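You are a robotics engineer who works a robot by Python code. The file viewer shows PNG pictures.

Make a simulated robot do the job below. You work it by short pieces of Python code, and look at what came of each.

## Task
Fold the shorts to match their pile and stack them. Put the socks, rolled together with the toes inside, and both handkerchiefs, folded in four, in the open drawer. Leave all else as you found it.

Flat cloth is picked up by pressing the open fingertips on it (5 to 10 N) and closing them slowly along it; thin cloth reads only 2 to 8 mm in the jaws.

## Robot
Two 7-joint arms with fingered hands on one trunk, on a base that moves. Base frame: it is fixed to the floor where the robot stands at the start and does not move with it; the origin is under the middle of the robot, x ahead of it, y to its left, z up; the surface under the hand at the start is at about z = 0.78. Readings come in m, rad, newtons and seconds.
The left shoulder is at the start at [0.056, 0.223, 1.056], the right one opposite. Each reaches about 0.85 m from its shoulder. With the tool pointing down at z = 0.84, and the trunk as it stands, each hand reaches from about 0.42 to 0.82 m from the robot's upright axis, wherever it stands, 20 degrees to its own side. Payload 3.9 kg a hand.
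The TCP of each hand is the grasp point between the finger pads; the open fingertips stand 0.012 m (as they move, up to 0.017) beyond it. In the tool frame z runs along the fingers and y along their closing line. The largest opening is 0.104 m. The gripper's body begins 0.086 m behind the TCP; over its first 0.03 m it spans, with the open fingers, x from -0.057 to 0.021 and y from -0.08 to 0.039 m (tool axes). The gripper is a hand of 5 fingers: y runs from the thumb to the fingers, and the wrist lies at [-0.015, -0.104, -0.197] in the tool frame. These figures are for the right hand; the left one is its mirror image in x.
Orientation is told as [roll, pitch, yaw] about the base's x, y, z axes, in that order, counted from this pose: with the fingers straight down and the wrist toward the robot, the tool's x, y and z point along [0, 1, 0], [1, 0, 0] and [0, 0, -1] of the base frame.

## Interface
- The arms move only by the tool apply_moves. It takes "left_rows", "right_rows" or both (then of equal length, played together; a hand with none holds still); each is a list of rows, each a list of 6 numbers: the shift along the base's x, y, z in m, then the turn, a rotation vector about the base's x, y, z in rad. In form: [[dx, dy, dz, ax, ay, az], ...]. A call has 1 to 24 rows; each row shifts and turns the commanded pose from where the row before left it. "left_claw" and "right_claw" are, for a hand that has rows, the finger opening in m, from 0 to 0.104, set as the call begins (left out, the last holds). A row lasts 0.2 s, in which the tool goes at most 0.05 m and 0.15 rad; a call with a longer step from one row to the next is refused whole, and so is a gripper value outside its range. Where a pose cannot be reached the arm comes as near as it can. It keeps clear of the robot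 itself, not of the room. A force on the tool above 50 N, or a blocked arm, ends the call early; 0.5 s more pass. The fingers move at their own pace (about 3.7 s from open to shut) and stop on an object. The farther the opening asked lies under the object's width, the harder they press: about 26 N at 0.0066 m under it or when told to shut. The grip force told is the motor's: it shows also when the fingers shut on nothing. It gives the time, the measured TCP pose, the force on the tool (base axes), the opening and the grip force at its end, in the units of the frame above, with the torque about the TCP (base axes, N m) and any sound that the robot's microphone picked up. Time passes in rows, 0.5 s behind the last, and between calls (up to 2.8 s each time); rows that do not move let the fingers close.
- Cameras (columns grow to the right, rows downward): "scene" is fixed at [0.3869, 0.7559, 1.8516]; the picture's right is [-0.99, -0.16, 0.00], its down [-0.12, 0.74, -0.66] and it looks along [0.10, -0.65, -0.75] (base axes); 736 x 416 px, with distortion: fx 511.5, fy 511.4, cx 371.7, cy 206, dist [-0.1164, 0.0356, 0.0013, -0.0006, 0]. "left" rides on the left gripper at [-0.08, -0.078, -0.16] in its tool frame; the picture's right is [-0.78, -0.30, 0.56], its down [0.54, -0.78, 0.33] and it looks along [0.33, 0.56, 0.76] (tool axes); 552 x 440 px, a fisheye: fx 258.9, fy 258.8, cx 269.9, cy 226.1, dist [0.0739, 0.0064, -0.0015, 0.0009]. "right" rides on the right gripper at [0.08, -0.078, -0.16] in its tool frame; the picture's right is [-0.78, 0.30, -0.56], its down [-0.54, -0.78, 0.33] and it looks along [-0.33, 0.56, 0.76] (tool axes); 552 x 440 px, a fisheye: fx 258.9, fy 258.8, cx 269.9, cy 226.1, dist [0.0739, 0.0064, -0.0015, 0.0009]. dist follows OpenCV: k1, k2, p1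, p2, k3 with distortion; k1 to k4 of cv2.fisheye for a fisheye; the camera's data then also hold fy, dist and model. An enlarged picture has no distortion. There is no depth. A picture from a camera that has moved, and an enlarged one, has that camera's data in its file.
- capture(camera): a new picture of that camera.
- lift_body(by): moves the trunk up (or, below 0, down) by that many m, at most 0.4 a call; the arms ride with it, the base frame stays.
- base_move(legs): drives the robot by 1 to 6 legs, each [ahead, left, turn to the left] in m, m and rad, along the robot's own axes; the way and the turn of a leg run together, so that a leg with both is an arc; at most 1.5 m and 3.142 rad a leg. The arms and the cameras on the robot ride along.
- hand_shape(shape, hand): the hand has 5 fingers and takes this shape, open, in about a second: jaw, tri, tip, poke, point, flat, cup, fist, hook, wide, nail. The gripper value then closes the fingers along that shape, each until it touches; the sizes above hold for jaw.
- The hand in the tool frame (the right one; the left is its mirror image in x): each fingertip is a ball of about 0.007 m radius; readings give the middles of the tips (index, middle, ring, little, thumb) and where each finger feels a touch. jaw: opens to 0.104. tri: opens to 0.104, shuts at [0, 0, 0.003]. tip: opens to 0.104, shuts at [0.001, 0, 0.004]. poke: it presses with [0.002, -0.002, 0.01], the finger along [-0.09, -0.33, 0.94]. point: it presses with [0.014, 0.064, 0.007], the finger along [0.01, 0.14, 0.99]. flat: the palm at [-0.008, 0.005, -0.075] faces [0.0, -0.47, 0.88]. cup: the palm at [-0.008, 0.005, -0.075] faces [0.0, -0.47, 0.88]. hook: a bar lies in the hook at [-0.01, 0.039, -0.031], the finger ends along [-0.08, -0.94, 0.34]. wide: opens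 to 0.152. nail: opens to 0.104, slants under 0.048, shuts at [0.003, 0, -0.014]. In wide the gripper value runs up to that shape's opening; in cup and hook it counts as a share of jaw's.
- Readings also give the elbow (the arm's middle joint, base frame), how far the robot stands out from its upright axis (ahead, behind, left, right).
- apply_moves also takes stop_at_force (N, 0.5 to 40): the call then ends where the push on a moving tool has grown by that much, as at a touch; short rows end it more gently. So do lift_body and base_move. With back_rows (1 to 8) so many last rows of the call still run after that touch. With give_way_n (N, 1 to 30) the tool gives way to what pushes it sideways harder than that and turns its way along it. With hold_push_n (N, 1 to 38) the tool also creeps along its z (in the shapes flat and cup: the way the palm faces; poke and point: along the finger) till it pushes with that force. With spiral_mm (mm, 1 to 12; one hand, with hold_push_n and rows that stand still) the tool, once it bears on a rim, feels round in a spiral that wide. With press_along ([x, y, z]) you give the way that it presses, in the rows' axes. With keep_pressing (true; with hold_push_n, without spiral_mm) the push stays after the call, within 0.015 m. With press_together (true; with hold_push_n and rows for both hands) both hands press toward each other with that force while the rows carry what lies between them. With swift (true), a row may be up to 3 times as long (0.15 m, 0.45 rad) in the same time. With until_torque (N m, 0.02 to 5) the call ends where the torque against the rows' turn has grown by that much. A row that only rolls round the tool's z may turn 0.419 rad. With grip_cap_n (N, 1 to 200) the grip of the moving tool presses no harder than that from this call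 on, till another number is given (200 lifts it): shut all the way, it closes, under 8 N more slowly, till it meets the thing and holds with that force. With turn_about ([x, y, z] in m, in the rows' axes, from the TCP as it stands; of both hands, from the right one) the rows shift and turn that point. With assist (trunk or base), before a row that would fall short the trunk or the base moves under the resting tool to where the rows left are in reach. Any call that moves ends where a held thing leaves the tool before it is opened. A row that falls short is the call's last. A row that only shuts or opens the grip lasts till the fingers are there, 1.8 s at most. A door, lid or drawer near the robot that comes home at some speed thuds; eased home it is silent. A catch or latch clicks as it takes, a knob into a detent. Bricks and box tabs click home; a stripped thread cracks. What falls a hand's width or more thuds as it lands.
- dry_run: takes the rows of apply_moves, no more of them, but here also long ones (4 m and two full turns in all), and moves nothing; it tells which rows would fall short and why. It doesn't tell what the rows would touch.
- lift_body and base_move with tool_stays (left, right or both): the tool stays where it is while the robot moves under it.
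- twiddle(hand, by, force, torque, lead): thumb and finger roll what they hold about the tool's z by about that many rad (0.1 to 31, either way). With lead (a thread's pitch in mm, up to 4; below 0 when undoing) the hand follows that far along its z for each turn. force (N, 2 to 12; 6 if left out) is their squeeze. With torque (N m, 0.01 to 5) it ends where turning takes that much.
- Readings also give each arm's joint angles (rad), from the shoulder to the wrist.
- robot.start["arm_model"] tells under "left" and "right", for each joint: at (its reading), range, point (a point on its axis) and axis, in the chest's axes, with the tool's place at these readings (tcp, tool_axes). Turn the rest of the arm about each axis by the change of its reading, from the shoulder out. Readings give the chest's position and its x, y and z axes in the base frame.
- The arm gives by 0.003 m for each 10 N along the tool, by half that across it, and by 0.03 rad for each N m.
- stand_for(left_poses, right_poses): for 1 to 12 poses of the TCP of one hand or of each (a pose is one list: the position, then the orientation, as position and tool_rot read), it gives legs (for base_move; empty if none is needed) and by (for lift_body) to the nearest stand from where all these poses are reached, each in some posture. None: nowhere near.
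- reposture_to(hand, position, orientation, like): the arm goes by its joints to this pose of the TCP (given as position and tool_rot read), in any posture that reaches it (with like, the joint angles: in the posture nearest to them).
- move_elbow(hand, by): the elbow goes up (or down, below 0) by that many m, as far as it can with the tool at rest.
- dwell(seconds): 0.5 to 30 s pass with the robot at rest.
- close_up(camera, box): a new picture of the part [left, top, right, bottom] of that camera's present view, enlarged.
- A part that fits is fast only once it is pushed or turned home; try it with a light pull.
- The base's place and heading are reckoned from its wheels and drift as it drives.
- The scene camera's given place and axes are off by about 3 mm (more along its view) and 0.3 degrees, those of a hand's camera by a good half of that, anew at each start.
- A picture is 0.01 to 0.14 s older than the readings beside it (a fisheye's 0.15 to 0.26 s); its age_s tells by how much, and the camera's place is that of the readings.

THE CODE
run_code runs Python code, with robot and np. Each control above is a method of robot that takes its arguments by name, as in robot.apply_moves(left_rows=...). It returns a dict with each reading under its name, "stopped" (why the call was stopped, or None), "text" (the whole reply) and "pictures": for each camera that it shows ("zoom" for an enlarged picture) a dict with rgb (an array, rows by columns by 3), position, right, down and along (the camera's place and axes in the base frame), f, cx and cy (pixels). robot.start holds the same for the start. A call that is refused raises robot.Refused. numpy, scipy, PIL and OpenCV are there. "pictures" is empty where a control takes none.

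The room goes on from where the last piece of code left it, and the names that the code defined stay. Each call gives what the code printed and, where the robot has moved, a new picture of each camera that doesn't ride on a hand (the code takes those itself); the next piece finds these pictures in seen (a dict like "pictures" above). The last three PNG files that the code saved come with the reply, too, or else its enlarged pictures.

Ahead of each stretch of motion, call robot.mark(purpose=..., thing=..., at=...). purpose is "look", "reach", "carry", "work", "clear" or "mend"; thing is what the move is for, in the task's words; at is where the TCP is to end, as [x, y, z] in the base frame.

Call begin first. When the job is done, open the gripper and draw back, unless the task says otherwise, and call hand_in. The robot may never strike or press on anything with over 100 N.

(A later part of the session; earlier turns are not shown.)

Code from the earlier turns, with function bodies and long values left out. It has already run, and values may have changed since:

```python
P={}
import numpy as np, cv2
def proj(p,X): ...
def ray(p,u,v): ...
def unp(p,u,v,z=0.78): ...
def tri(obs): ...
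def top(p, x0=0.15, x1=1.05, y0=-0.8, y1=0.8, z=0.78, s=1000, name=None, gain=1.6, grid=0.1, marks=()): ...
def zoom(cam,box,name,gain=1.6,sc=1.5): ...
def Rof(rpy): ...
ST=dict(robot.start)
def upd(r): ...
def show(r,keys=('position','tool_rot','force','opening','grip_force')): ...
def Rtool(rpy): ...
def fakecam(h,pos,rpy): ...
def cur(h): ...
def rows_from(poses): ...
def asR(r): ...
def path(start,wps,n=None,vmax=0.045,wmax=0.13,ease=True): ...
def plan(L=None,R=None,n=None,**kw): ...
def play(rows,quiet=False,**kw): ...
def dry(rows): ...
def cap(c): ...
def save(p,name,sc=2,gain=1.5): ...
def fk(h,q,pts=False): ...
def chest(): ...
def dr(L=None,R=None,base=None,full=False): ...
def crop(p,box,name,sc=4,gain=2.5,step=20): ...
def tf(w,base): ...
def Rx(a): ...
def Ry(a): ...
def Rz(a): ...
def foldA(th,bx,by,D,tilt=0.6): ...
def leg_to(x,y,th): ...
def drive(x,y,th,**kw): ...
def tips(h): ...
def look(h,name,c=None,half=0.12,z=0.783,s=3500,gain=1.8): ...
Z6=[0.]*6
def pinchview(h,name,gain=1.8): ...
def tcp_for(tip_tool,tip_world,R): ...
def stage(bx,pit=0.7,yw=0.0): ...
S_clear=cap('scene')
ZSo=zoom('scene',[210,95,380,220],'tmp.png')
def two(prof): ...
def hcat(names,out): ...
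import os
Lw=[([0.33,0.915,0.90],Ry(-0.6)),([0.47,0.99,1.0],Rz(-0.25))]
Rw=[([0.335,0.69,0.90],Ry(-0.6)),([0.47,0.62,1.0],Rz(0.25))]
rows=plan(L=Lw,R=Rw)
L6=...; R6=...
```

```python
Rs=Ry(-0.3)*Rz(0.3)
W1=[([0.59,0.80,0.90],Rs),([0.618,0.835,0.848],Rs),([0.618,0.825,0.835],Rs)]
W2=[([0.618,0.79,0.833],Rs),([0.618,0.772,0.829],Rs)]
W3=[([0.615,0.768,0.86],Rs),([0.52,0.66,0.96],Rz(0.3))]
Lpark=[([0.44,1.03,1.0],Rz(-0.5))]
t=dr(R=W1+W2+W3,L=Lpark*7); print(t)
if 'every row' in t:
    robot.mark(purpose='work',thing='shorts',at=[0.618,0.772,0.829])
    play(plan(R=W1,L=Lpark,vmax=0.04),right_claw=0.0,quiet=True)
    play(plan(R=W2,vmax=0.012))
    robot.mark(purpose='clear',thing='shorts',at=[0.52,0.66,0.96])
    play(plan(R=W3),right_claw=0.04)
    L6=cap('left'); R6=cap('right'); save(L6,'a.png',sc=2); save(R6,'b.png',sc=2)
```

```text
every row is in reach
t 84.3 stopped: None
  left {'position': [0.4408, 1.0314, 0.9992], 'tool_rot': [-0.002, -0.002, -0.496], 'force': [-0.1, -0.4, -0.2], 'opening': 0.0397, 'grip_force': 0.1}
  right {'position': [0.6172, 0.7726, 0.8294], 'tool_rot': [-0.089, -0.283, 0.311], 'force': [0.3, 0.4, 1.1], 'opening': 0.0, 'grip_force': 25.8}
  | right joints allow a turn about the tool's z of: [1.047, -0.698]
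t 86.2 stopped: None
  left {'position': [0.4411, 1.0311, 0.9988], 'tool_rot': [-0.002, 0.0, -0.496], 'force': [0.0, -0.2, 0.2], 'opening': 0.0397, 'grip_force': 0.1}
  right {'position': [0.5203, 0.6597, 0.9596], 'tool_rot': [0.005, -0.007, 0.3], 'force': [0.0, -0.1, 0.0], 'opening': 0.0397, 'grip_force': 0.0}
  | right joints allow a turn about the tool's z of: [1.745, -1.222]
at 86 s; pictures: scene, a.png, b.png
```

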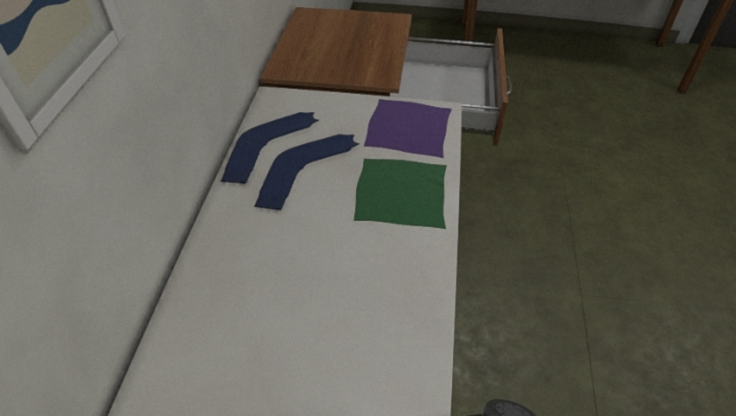

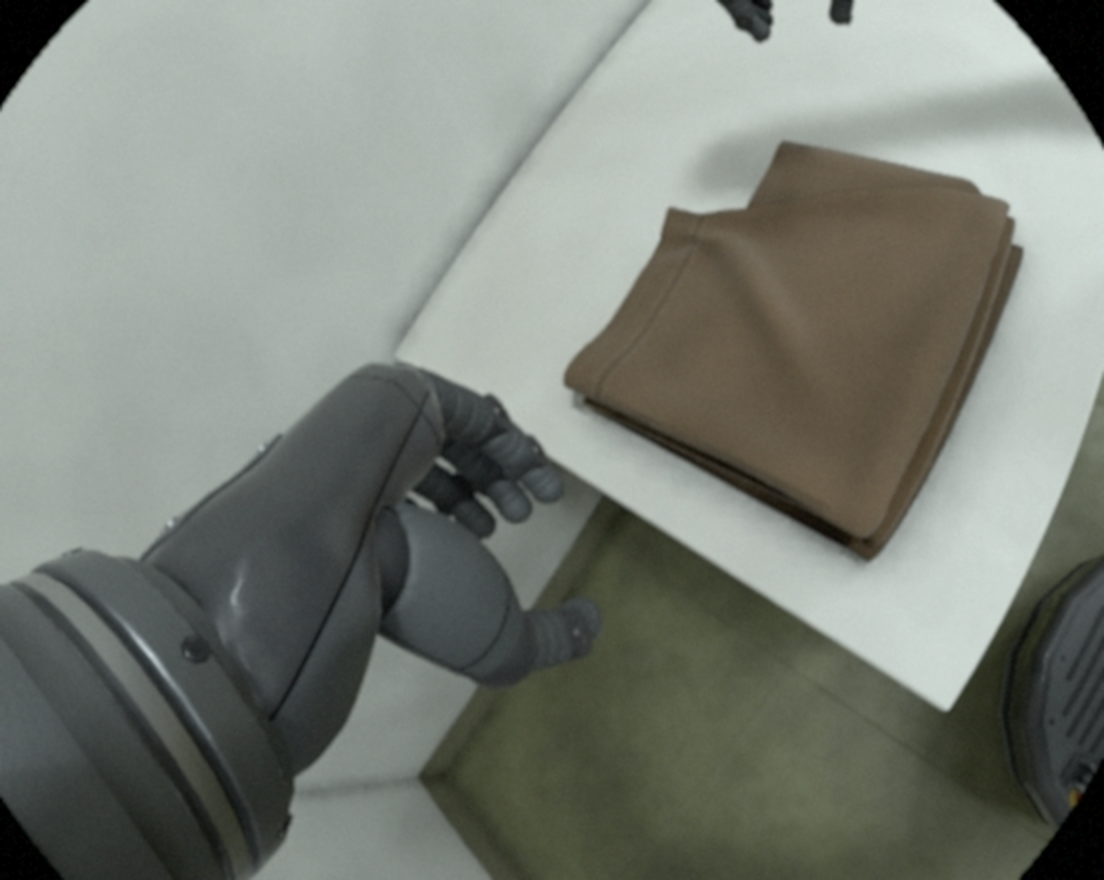

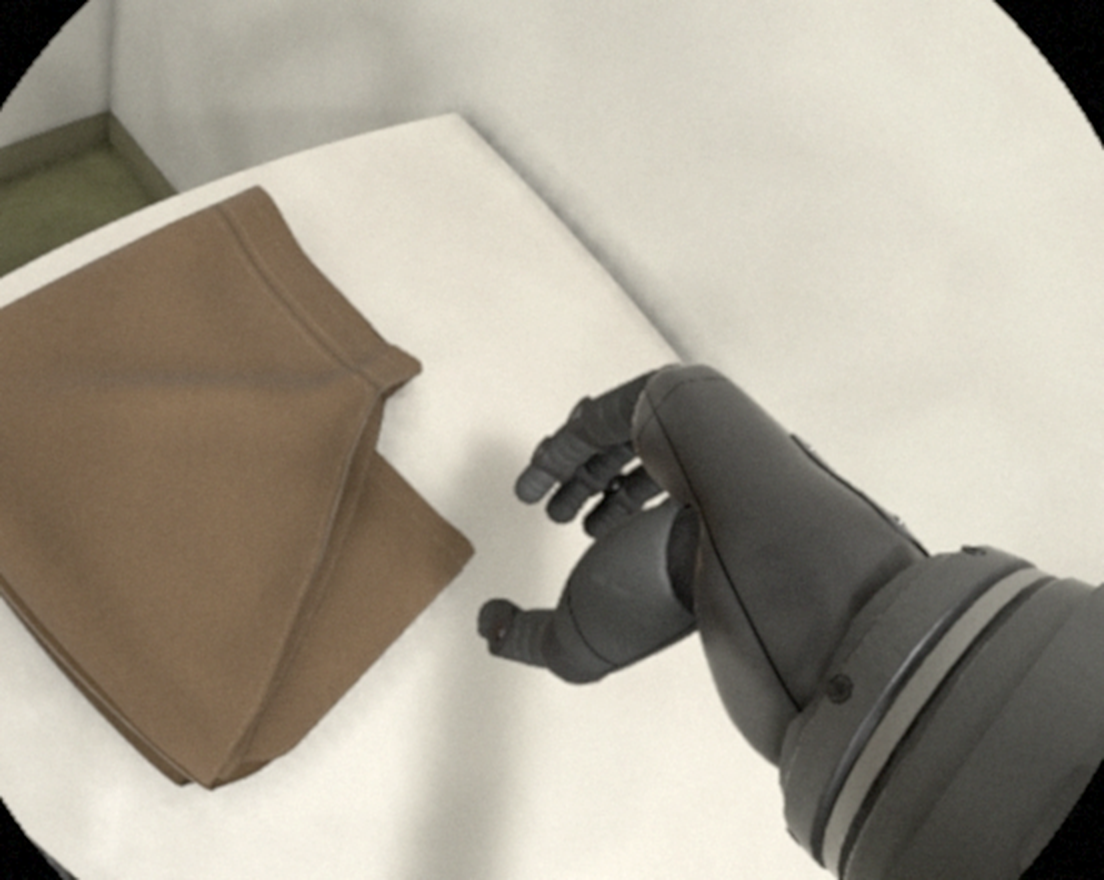

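```python
top(L6,x0=0.25,x1=0.75,y0=0.55,y1=1.05,z=0.822,s=1400,name='c.png',grid=0.05,gain=2)
top(R6,x0=0.25,x1=0.75,y0=0.55,y1=1.05,z=0.822,s=1400,name='d.png',grid=0.05,gain=1.6)
hcat(['c.png','d.png'],'c.png'); os.remove('d.png')
def sockB(base,yl=-1.3):
    Lw=[([0.90,-0.20,0.90],Rz(yl)),([0.942,-0.228,0.793],Rz(yl)),([0.88,-0.19,0.88],Rz(yl)),([0.815,-0.145,0.797],Rz(yl))]
    Rw=[([0.80,-0.50,0.90],Rz(0.66)),([0.812,-0.515,0.793],Rz(0.66)),([0.74,-0.47,0.88],Rz(0.62)),([0.66,-0.425,0.797],Rz(0.6))]
    return dr(L=Lw,R=Rw,base=base)
for th_ in(-0.2,-0.35):
  for bx in(0.17,0.20,0.23):
    print(th_,bx,[float(round(by,2)) for by in np.arange(-0.34,-0.1,0.04) if 'every row' in sockB((bx,by,th_))])
```

```text
-0.2 0.17 []
-0.2 0.2 [-0.34, -0.3, -0.26]
-0.2 0.23 [-0.34, -0.3, -0.26, -0.22, -0.18, -0.14]
-0.35 0.17 [-0.34, -0.3, -0.26]
-0.35 0.2 [-0.34, -0.3, -0.26, -0.22, -0.18, -0.14]
-0.35 0.23 [-0.34, -0.3, -0.26, -0.22, -0.18, -0.14]
at 86 s; pictures: scene, c.png
```

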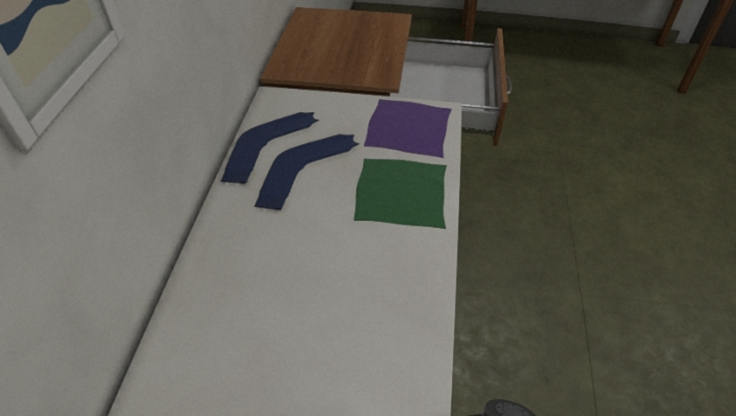

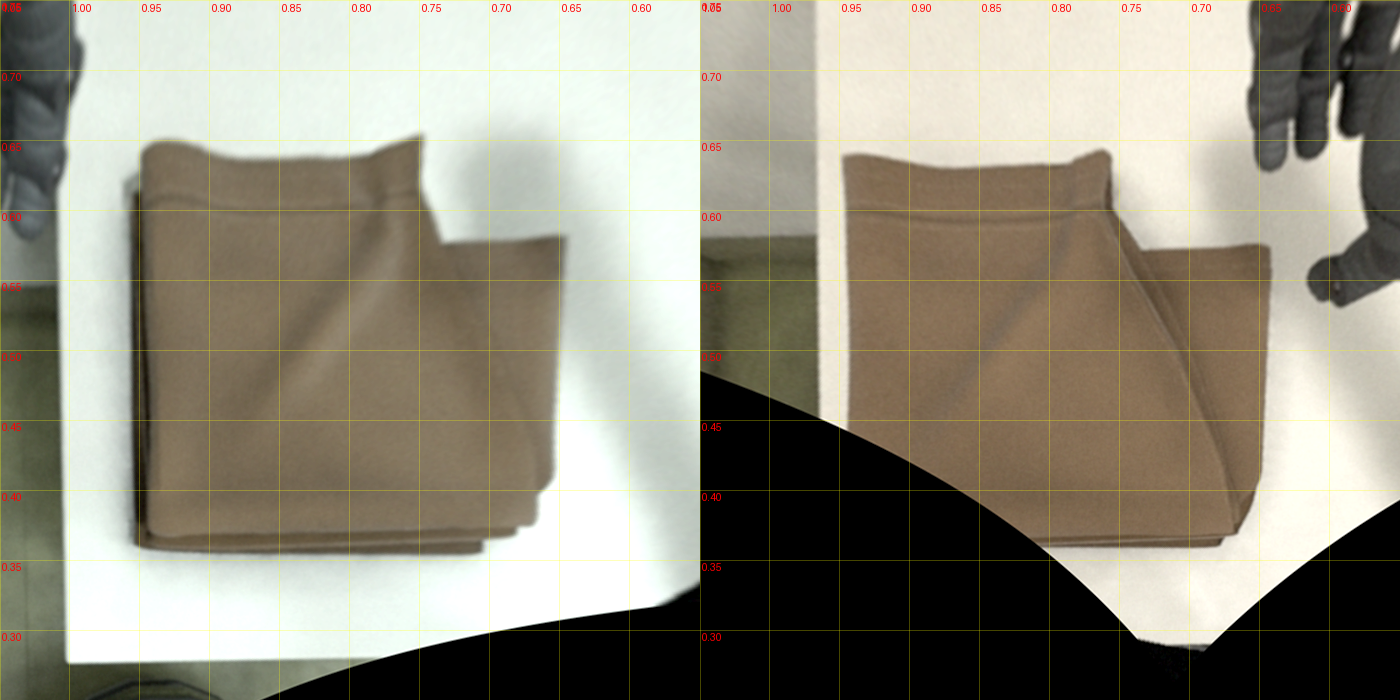

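```python
def unp_y(p,u,v,y):
    w=ray(p,u,v); return p['position']+w*(y-p['position'][1])/w[1]
for y in(0.04,0.08,0.12):
    print(y,[unp_y(P['scene'],u,v,y).round(3) for u,v in((647,376),(594,337),(676,387),(637,283))])
```

```text
0.04 [array([-0.342,  0.04 ,  0.401]), array([-0.113,  0.04 ,  0.596]), array([-0.456,  0.04 ,  0.349]), array([-0.124,  0.04 ,  0.869])]
0.08 [array([-0.301,  0.08 ,  0.482]), array([-0.085,  0.08 ,  0.666]), array([-0.409,  0.08 ,  0.433]), array([-0.095,  0.08 ,  0.924])]
0.12 [array([-0.261,  0.12 ,  0.563]), array([-0.057,  0.12 ,  0.736]), array([-0.362,  0.12 ,  0.517]), array([-0.067,  0.12 ,  0.979])]
at 86 s; pictures: none, as the robot has not moved
```

```python
print(sockB((0.175,-0.28,-0.35),-1.15),sockB((0.165,-0.28,-0.35),-1.15))
robot.mark(purpose='reach',thing='socks',at=[0.80,-0.28,1.0])
drive(0.172,-0.28,-0.35)
L7=cap('left'); R7=cap('right'); save(L7,'a.png',sc=2); save(R7,'b.png',sc=2)
top(L7,x0=0.55,x1=1.08,y0=-0.62,y1=-0.05,z=0.784,s=1300,name='c.png',grid=0.05,gain=1.6)
top(R7,x0=0.55,x1=1.08,y0=-0.62,y1=-0.05,z=0.784,s=1300,name='d.png',grid=0.05,gain=1.4)
hcat(['c.png','d.png'],'c.png'); os.remove('d.png')
```

```text
every row is in reach every row is in reach
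t 92.4 stopped: None
  left {'position': [0.7964, -0.3068, 0.9991], 'tool_rot': [0.0, -0.002, -0.874], 'force': [-0.4, -0.6, 0.2], 'opening': 0.0397, 'grip_force': 0.1}
  right {'position': [0.7333, -0.6816, 0.9594], 'tool_rot': [0.005, -0.005, -0.077], 'force': [-0.1, -0.3, 0.0], 'opening': 0.0397, 'grip_force': 0.1}
  base [0.1663, -0.2884, -0.367]
at 92 s; pictures: scene, a.png, b.png, c.png
```

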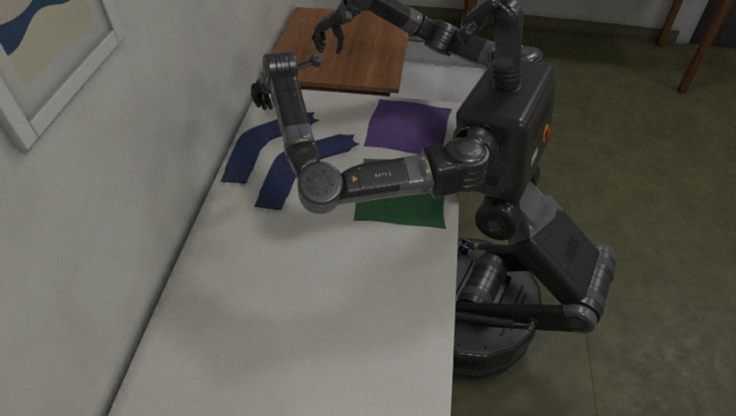

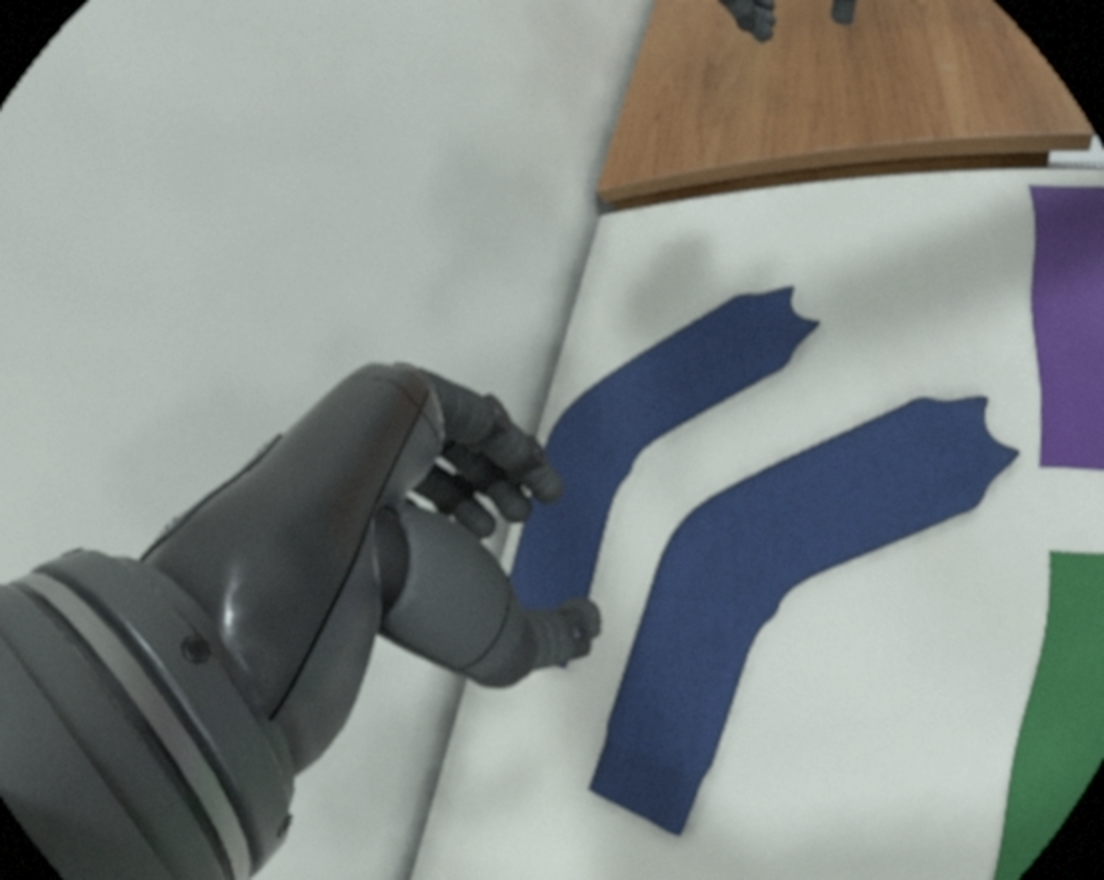

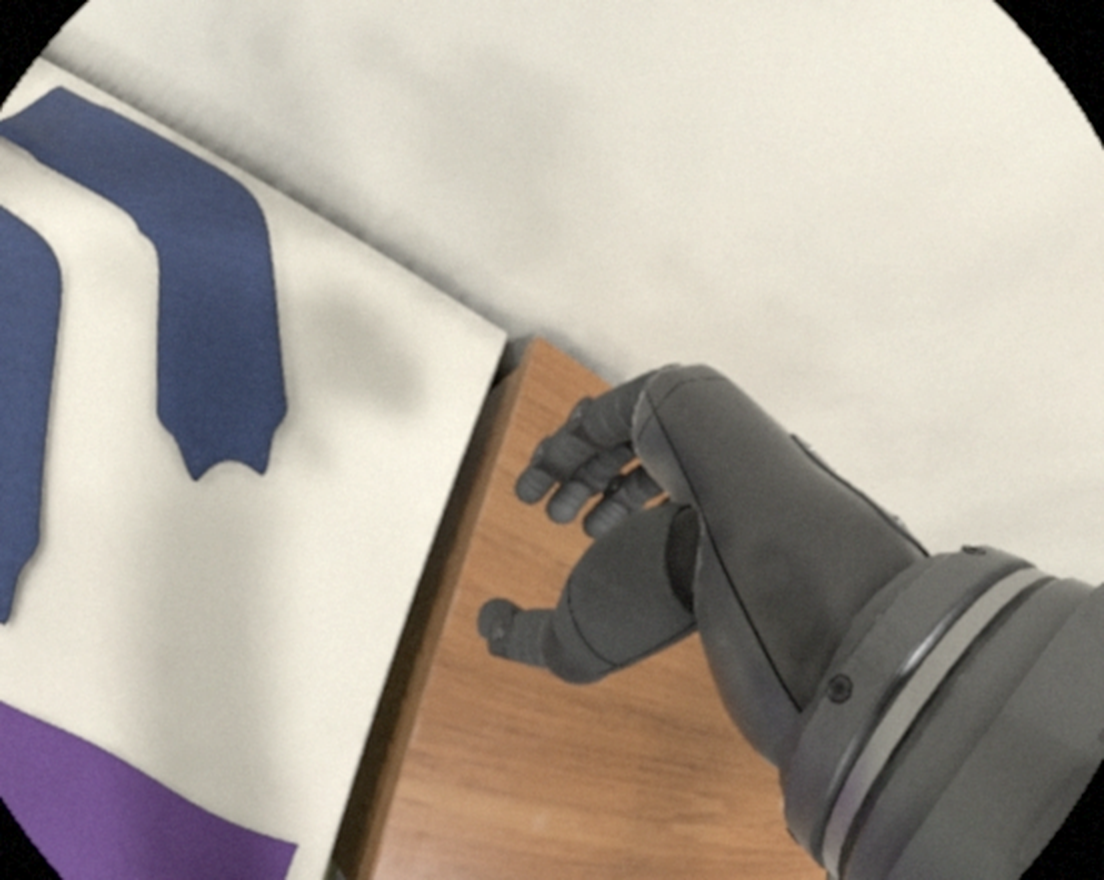

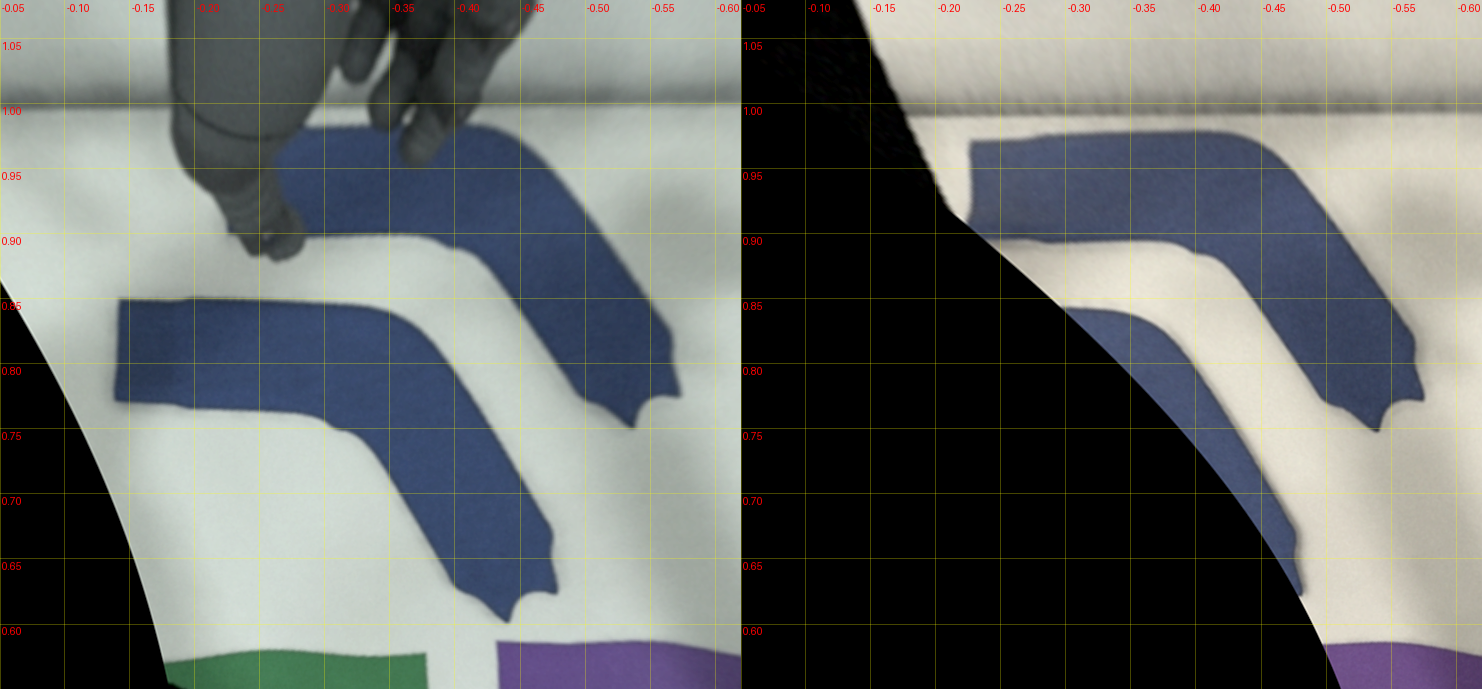

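```python
def fit2d(A,B):
    A=np.array(A,float); B=np.array(B,float); a=A.mean(0); b=B.mean(0); H=(A-a).T@(B-b)
    ang=np.arctan2(H[0,1]-H[1,0],H[0,0]+H[1,1]); Rm=Rz(ang).as_matrix()[:2,:2]; t=b-Rm@a
    return ang,t,np.round(A@Rm.T+t-B,4)
DRIFT=fit2d([(0.860,-0.116),(0.781,-0.118),(0.615,-0.421),(0.638,-0.459),(0.765,-0.515),(0.790,-0.551),(0.600,-0.41),(0.590,-0.357)],
            [(0.850,-0.142),(0.772,-0.139),(0.601,-0.441),(0.623,-0.479),(0.749,-0.537),(0.773,-0.574),(0.586,-0.432),(0.577,-0.378)]); print(DRIFT)
def od(p):
    q=dict(p); Rm=Rz(DRIFT[0]); q['position']=Rm.apply(p['position'])+np.r_[DRIFT[1],0]
    for k in('right','down','along'): q[k]=Rm.apply(p[k])
    return q
BA=fit2d([(0.90,-0.222),(0.749,-0.537),(0.773,-0.574)],[(0.772,-0.139),(0.601,-0.441),(0.623,-0.479)]); print(BA)
RLs=Rz(-1.45); RRs=Rz(0.655)
Lw=[([0.89,-0.27,0.90],Rz(-1.3)),([0.925,-0.256,0.825],RLs)]; Rw=[([0.79,-0.56,0.88],Rz(0.5)),([0.798,-0.524,0.825],RRs)]
t=dr(L=Lw+[([0.927,-0.256,0.79],RLs)],R=Rw+[([0.798,-0.524,0.79],RRs)]); print(t)
if 'every row' in t:
    robot.mark(purpose='reach',thing='socks',at=[0.927,-0.256,0.793])
    play(plan(L=Lw,R=Rw,vmax=0.035),left_claw=0.034,right_claw=0.034)
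    L3=look('left','a.png',z=0.784); R3=look('right','b.png',z=0.784); print(ST['left_elbow'],ST['right_elbow'])
```

```text
(np.float64(-0.015711568892703), array([-0.00762549, -0.01084623]), array([[ 0.0004,  0.0017],
       [-0.0006, -0.0021],
       [-0.0003, -0.0005],
       [ 0.0001, -0.0008],
       [ 0.0002, -0.0008],
       [ 0.0006, -0.0002],
       [-0.0001,  0.0018],
       [-0.0003,  0.0009]]))
(np.float64(-0.06731614286144429), array([-0.11028327,  0.1446325 ]), array([[ 0.0007,  0.0016],
       [-0.0001, -0.0005],
       [-0.0006, -0.0011]]))
left hand would fall short: row 3 (row 3: the arm is stretched; short by 0.012 m and 0.0 rad; the last pose is in reach with the trunk moved by -0.1 m; with assist the robot looks for a place from which the rows are in reach)
at 92 s; pictures: scene
```

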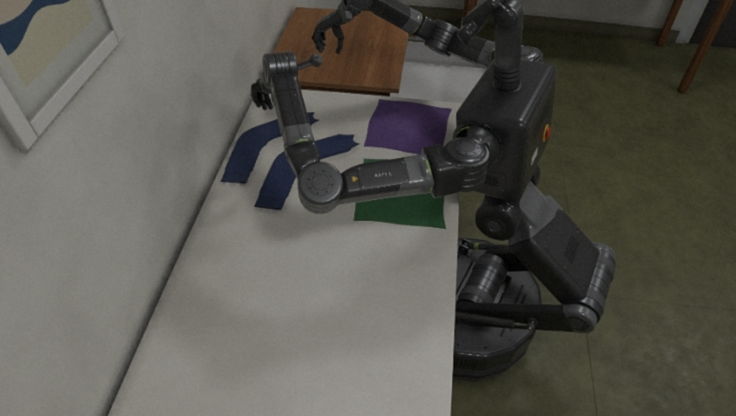

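```python
RLs=Ry(-0.09)*Rz(-1.33)
Lw=[([0.89,-0.27,0.90],Ry(-0.09)*Rz(-1.2)),([0.927,-0.256,0.825],RLs)]
t=dr(L=Lw+[([0.932,-0.256,0.785],RLs)],R=Rw+[([0.798,-0.524,0.79],RRs)]); print(t)
if 'every row' in t:
    robot.mark(purpose='reach',thing='socks',at=[0.927,-0.256,0.793])
    play(plan(L=Lw,R=Rw,vmax=0.035),left_claw=0.034,right_claw=0.034)
    L3=look('left','a.png',z=0.784); R3=look('right','b.png',z=0.784); print(ST['left_elbow'],ST['right_elbow'])
```

```text
every row is in reach
t 95.3 stopped: None
  left {'position': [0.9269, -0.2553, 0.8246], 'tool_rot': [0.091, -0.024, -1.326], 'force': [-0.2, -0.4, 0.1], 'opening': 0.0353, 'grip_force': 0.0}
  right {'position': [0.7984, -0.5234, 0.825], 'tool_rot': [0.0, 0.002, 0.658], 'force': [-0.2, 0.0, 0.3], 'opening': 0.0357, 'grip_force': 0.1}
  | left joints allow a turn about the tool's z of: [0.175, -2.618]
  | right joints allow a turn about the tool's z of: [1.92, -0.349]
[0.614, -0.038, 0.994] [0.428, -0.638, 0.961]
at 95 s; pictures: scene, a.png, b.png
```

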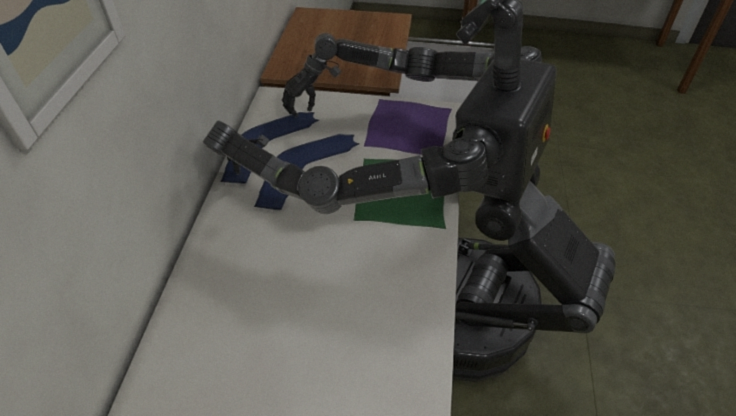

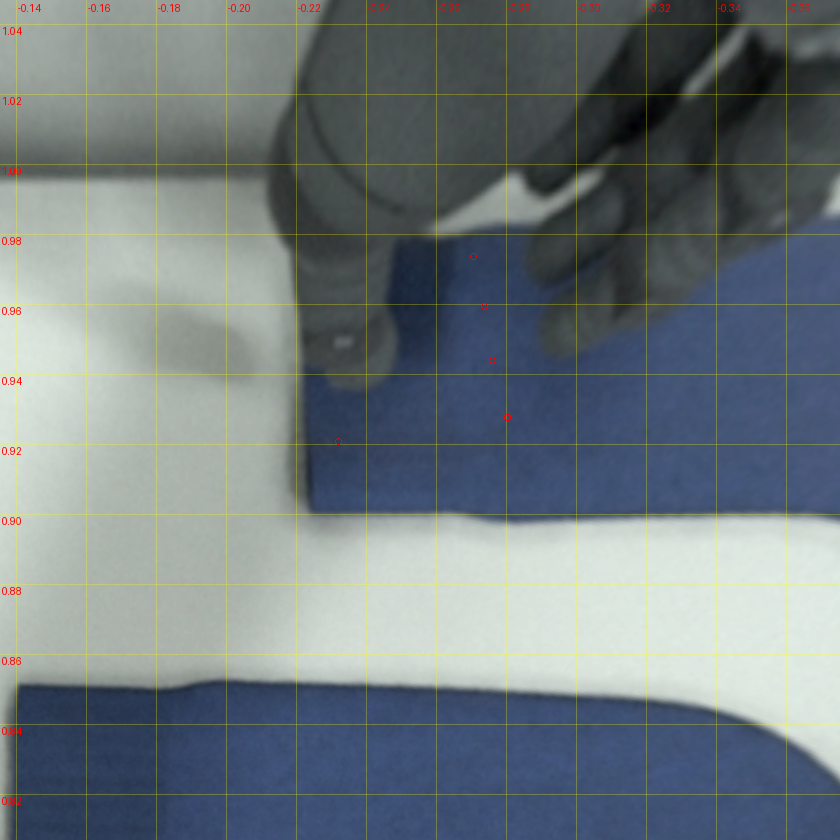

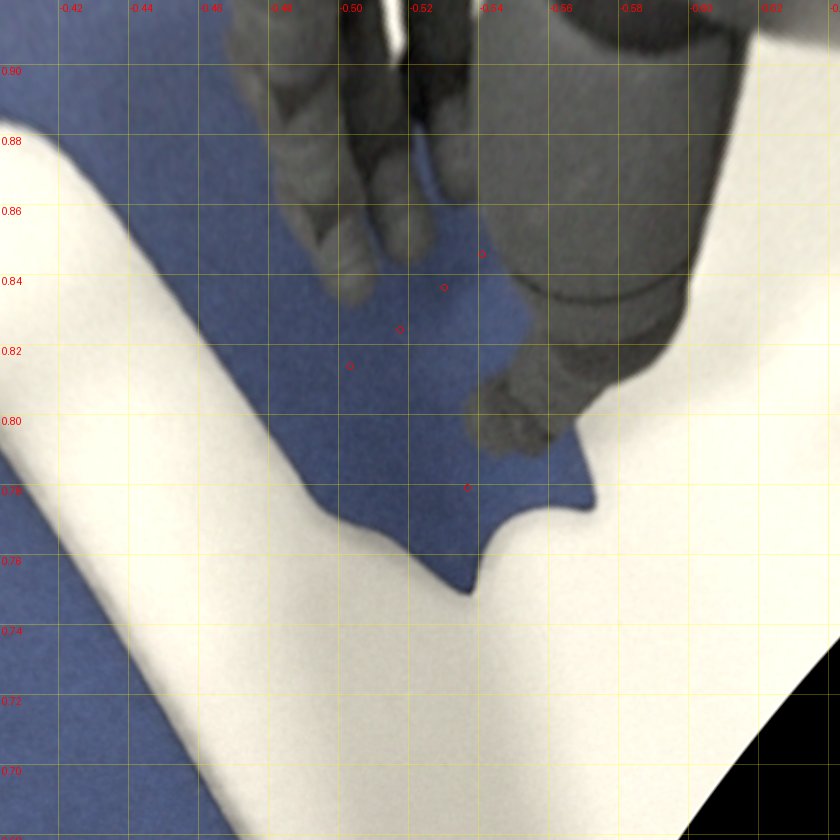

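```python
def pinch(L=None,R=None,shiftL=(0,0),shiftR=(0,0),force=6,n=6,m=2,nd=3):
    play(plan(L=L,R=R,n=nd),quiet=True)
    kw={}; kw2={}
    for h,w,s in(('left',L,shiftL),('right',R,shiftR)):
        if w:
            kw[f'{h}_rows']=[Z6]*4; kw2[f'{h}_rows']=[[s[0]/n,s[1]/n,0,0,0,0]]*n+[Z6]*m; kw2[f'{h}_claw']=0.0
    r=upd(robot.apply_moves(**kw,hold_push_n=force)); show(r)
    r=upd(robot.apply_moves(**kw2,hold_push_n=force)); show(r); print(ST['left_fingertips'],ST['right_fingertips'])
robot.mark(purpose='reach',thing='socks',at=[0.931,-0.253,0.793])
pinch(L=[([0.931,-0.253,0.798],RLs)],R=[([0.798,-0.524,0.798],RRs)],shiftL=(0.002,-0.012),shiftR=(0.0095,0.0073))
pinchview('left','a.png'); pinchview('right','b.png')
```

```text
t 97.9 stopped: None
  left {'position': [0.931, -0.2543, 0.794], 'tool_rot': [0.087, -0.021, -1.335], 'force': [-1.0, 0.0, 7.1], 'opening': 0.034, 'grip_force': 0.1}
  right {'position': [0.7977, -0.5238, 0.793], 'tool_rot': [-0.004, -0.007, 0.651], 'force': [0.4, -0.6, 7.3], 'opening': 0.0328, 'grip_force': 0.1}
  | left joints allow a turn about the tool's z of: [0.175, -2.618]
  | right joints allow a turn about the tool's z of: [1.92, -0.349]
t 100.1 stopped: None
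  left {'position': [0.9331, -0.2662, 0.7937], 'tool_rot': [0.087, -0.021, -1.335], 'force': [0.0, 0.4, 5.7], 'opening': 0.0, 'grip_force': 25.8}
  right {'position': [0.808, -0.5167, 0.7936], 'tool_rot': [-0.004, -0.003, 0.651], 'force': [0.3, -1.1, 5.6], 'opening': 0.0, 'grip_force': 25.8}
  | left joints allow a turn about the tool's z of: [0.175, -2.443]
  | right joints allow a turn about the tool's z of: [1.745, -0.175]
[[-0.0066, 0.0023, 0.0042], [0.0101, 0.0038, 0.0038], [0.0279, -0.0007, -0.0002], [0.0428, 0.0013, -0.0128], [0.0013, -0.0091, 0.0029]] [[0.006, 0.0039, 0.0046], [-0.0106, 0.005, 0.0044], [-0.0285, 0.0001, -0.0004], [-0.0428, 0.001, -0.0128], [-0.0005, -0.0079, 0.0036]]
at 100 s; pictures: scene, a.png, b.png
```

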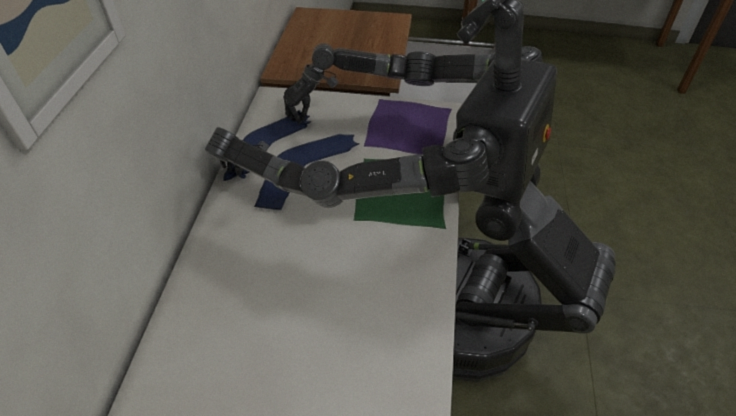

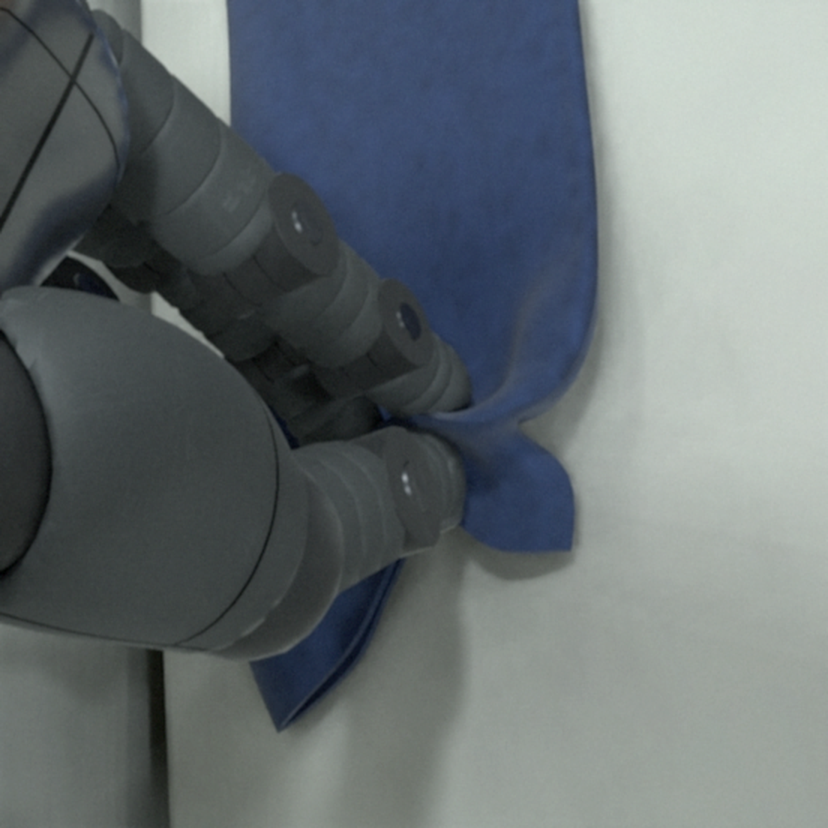

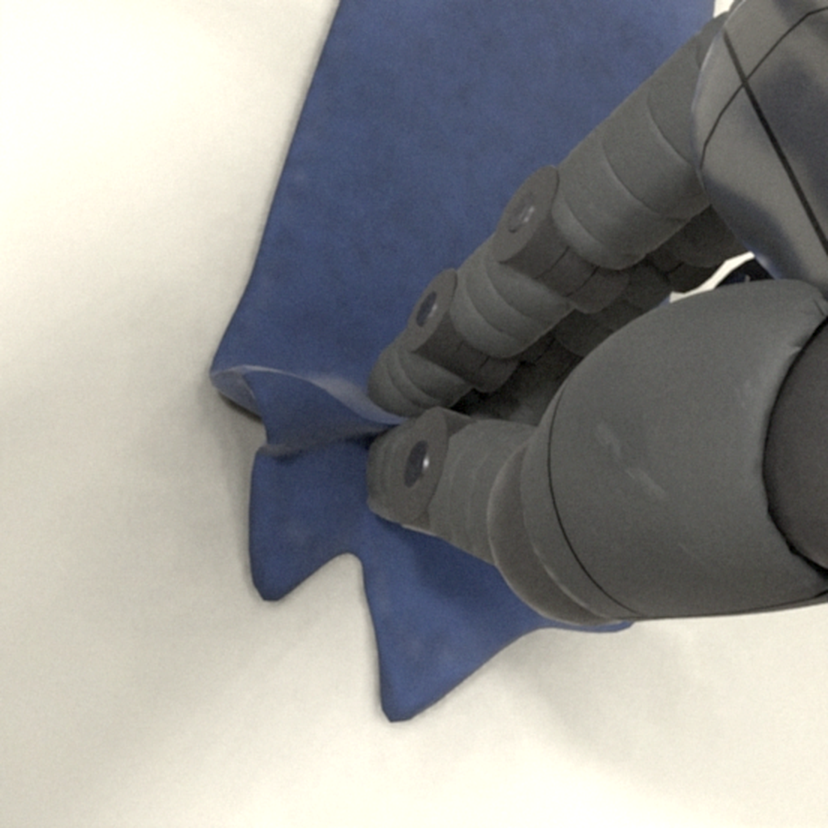

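```python
def mapBA(p): return np.r_[Rz(BA[0]).apply([p[0],p[1],0])[:2]+BA[1],p[2]]
pl,_=cur('left'); pr,_=cur('right'); tl=mapBA(pl); tr=mapBA(pr); print(tl,tr)
RL2=Rz(BA[0])*RLs; RR2=Rz(BA[0])*RRs
Lw=[(pl+[-0.012,0.005,0.05],RLs),(pl+0.75*(tl-pl)+[0,0,0.075],RL2)]; Rw=[(pr+[-0.012,0.005,0.05],RRs),(pr+0.75*(tr-pr)+[0,0,0.075],RR2)]
robot.mark(purpose='carry',thing='socks',at=[float(v) for v in tl])
rows=plan(L=Lw,R=Rw,vmax=0.022)
if 'every row' in dry(rows):
    play(rows)
    L7=cap('left'); R7=cap('right'); save(L7,'a.png',sc=1.5); save(R7,'b.png',sc=1.5); zoom('scene',[200,80,400,230],'c.png',gain=2)
```

```text
[ 0.80279735 -0.18372985  0.7937    ] [ 0.66113072 -0.42524761  0.7936    ]
9 rows: every row is in reach
t 102.7 stopped: None
  left {'position': [0.8351, -0.2036, 0.8658], 'tool_rot': [0.086, -0.023, -1.396], 'force': [-0.2, -0.5, -0.1], 'opening': 0.0, 'grip_force': 26.5}
  right {'position': [0.6973, -0.4488, 0.8651], 'tool_rot': [0.009, 0.004, 0.59], 'force': [-0.2, -0.1, -0.1], 'opening': 0.0, 'grip_force': 26.1}
  | left joints allow a turn about the tool's z of: [1.222, -3.84]
  | right joints allow a turn about the tool's z of: [2.618, -1.571]
c.png (416, 736, 3) 1.5
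at 103 s; pictures: scene, a.png, b.png, c.png
```

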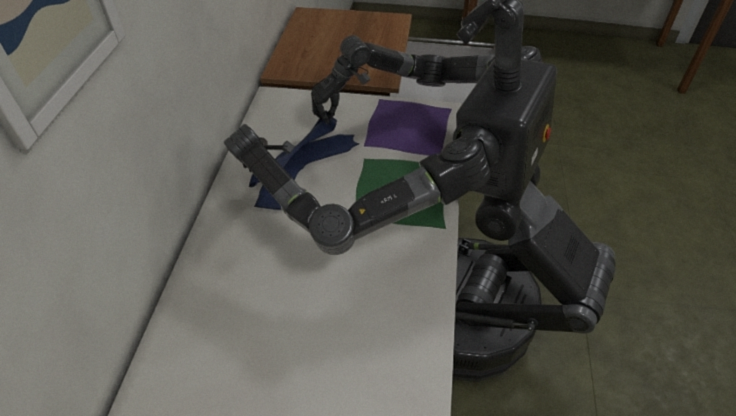

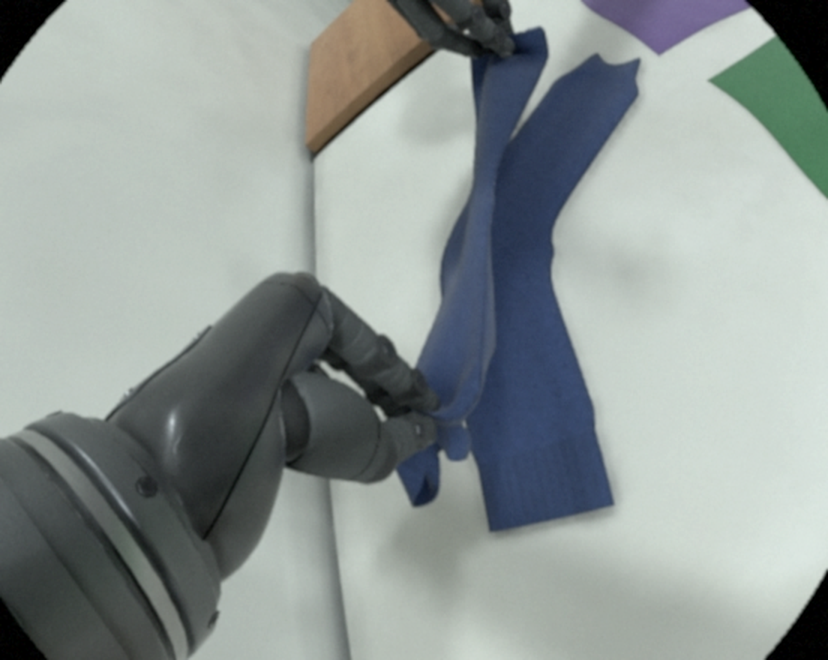

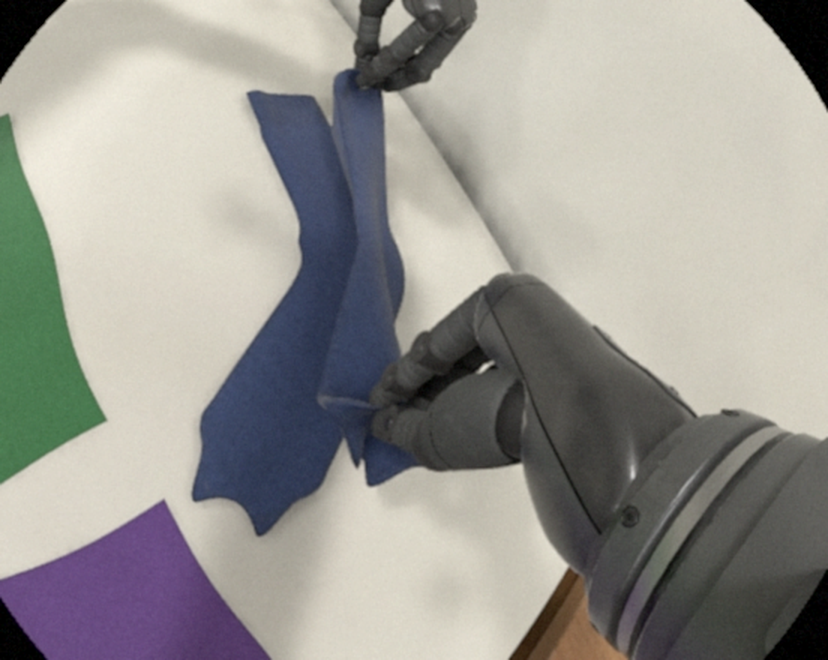

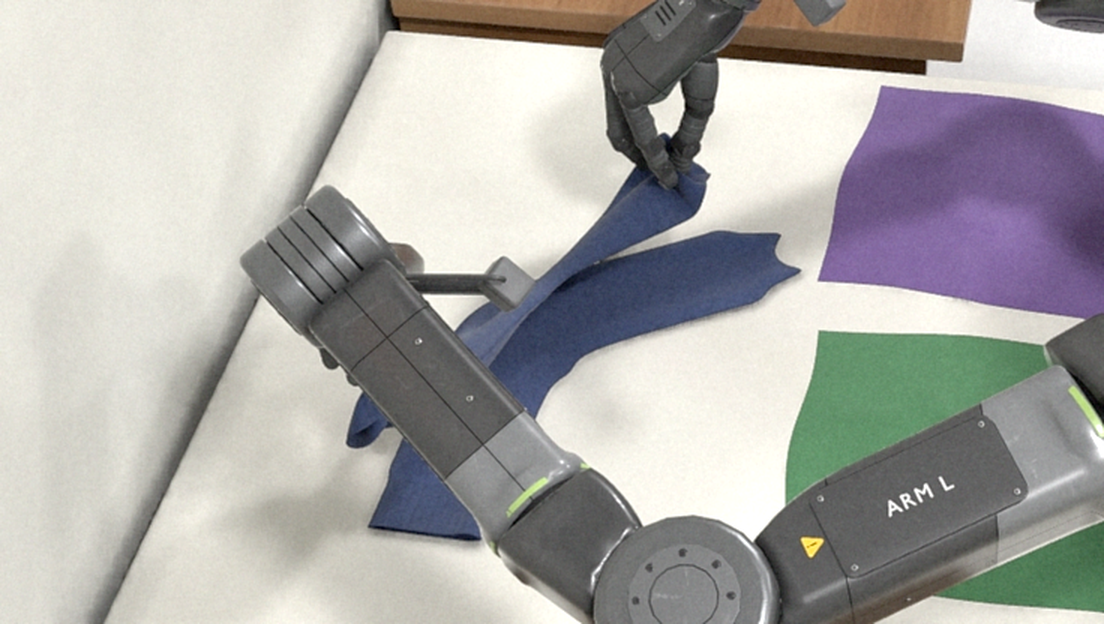

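```python
pl,_=cur('left'); pr,_=cur('right')
RL2=Rz(BA[0])*Rz(-1.4)
Lw=[([0.818,-0.192,0.835],RL2),([0.801,-0.180,0.806],RL2)]; Rw=[([0.677,-0.436,0.835],RR2),([0.658,-0.426,0.806],RR2)]
play(plan(L=Lw,R=Rw,vmax=0.014))
L7=cap('left'); R7=cap('right'); save(L7,'a.png',sc=1.5); save(R7,'b.png',sc=1.5); zoom('scene',[200,80,400,230],'c.png',gain=2)
```

```text
t 104.6 stopped: None
  left {'position': [0.8005, -0.1801, 0.8066], 'tool_rot': [-0.003, 0.002, -1.466], 'force': [-0.2, -0.9, 0.1], 'opening': 0.0, 'grip_force': 25.6}
  right {'position': [0.6571, -0.4252, 0.8066], 'tool_rot': [-0.005, 0.0, 0.59], 'force': [0.6, -0.1, 0.2], 'opening': 0.0, 'grip_force': 26.9}
  | left joints allow a turn about the tool's z of: [2.094, -3.665]
  | right joints allow a turn about the tool's z of: [1.222, -2.094]
c.png (416, 736, 3) 1.5
at 105 s; pictures: scene, a.png, b.png, c.png
```

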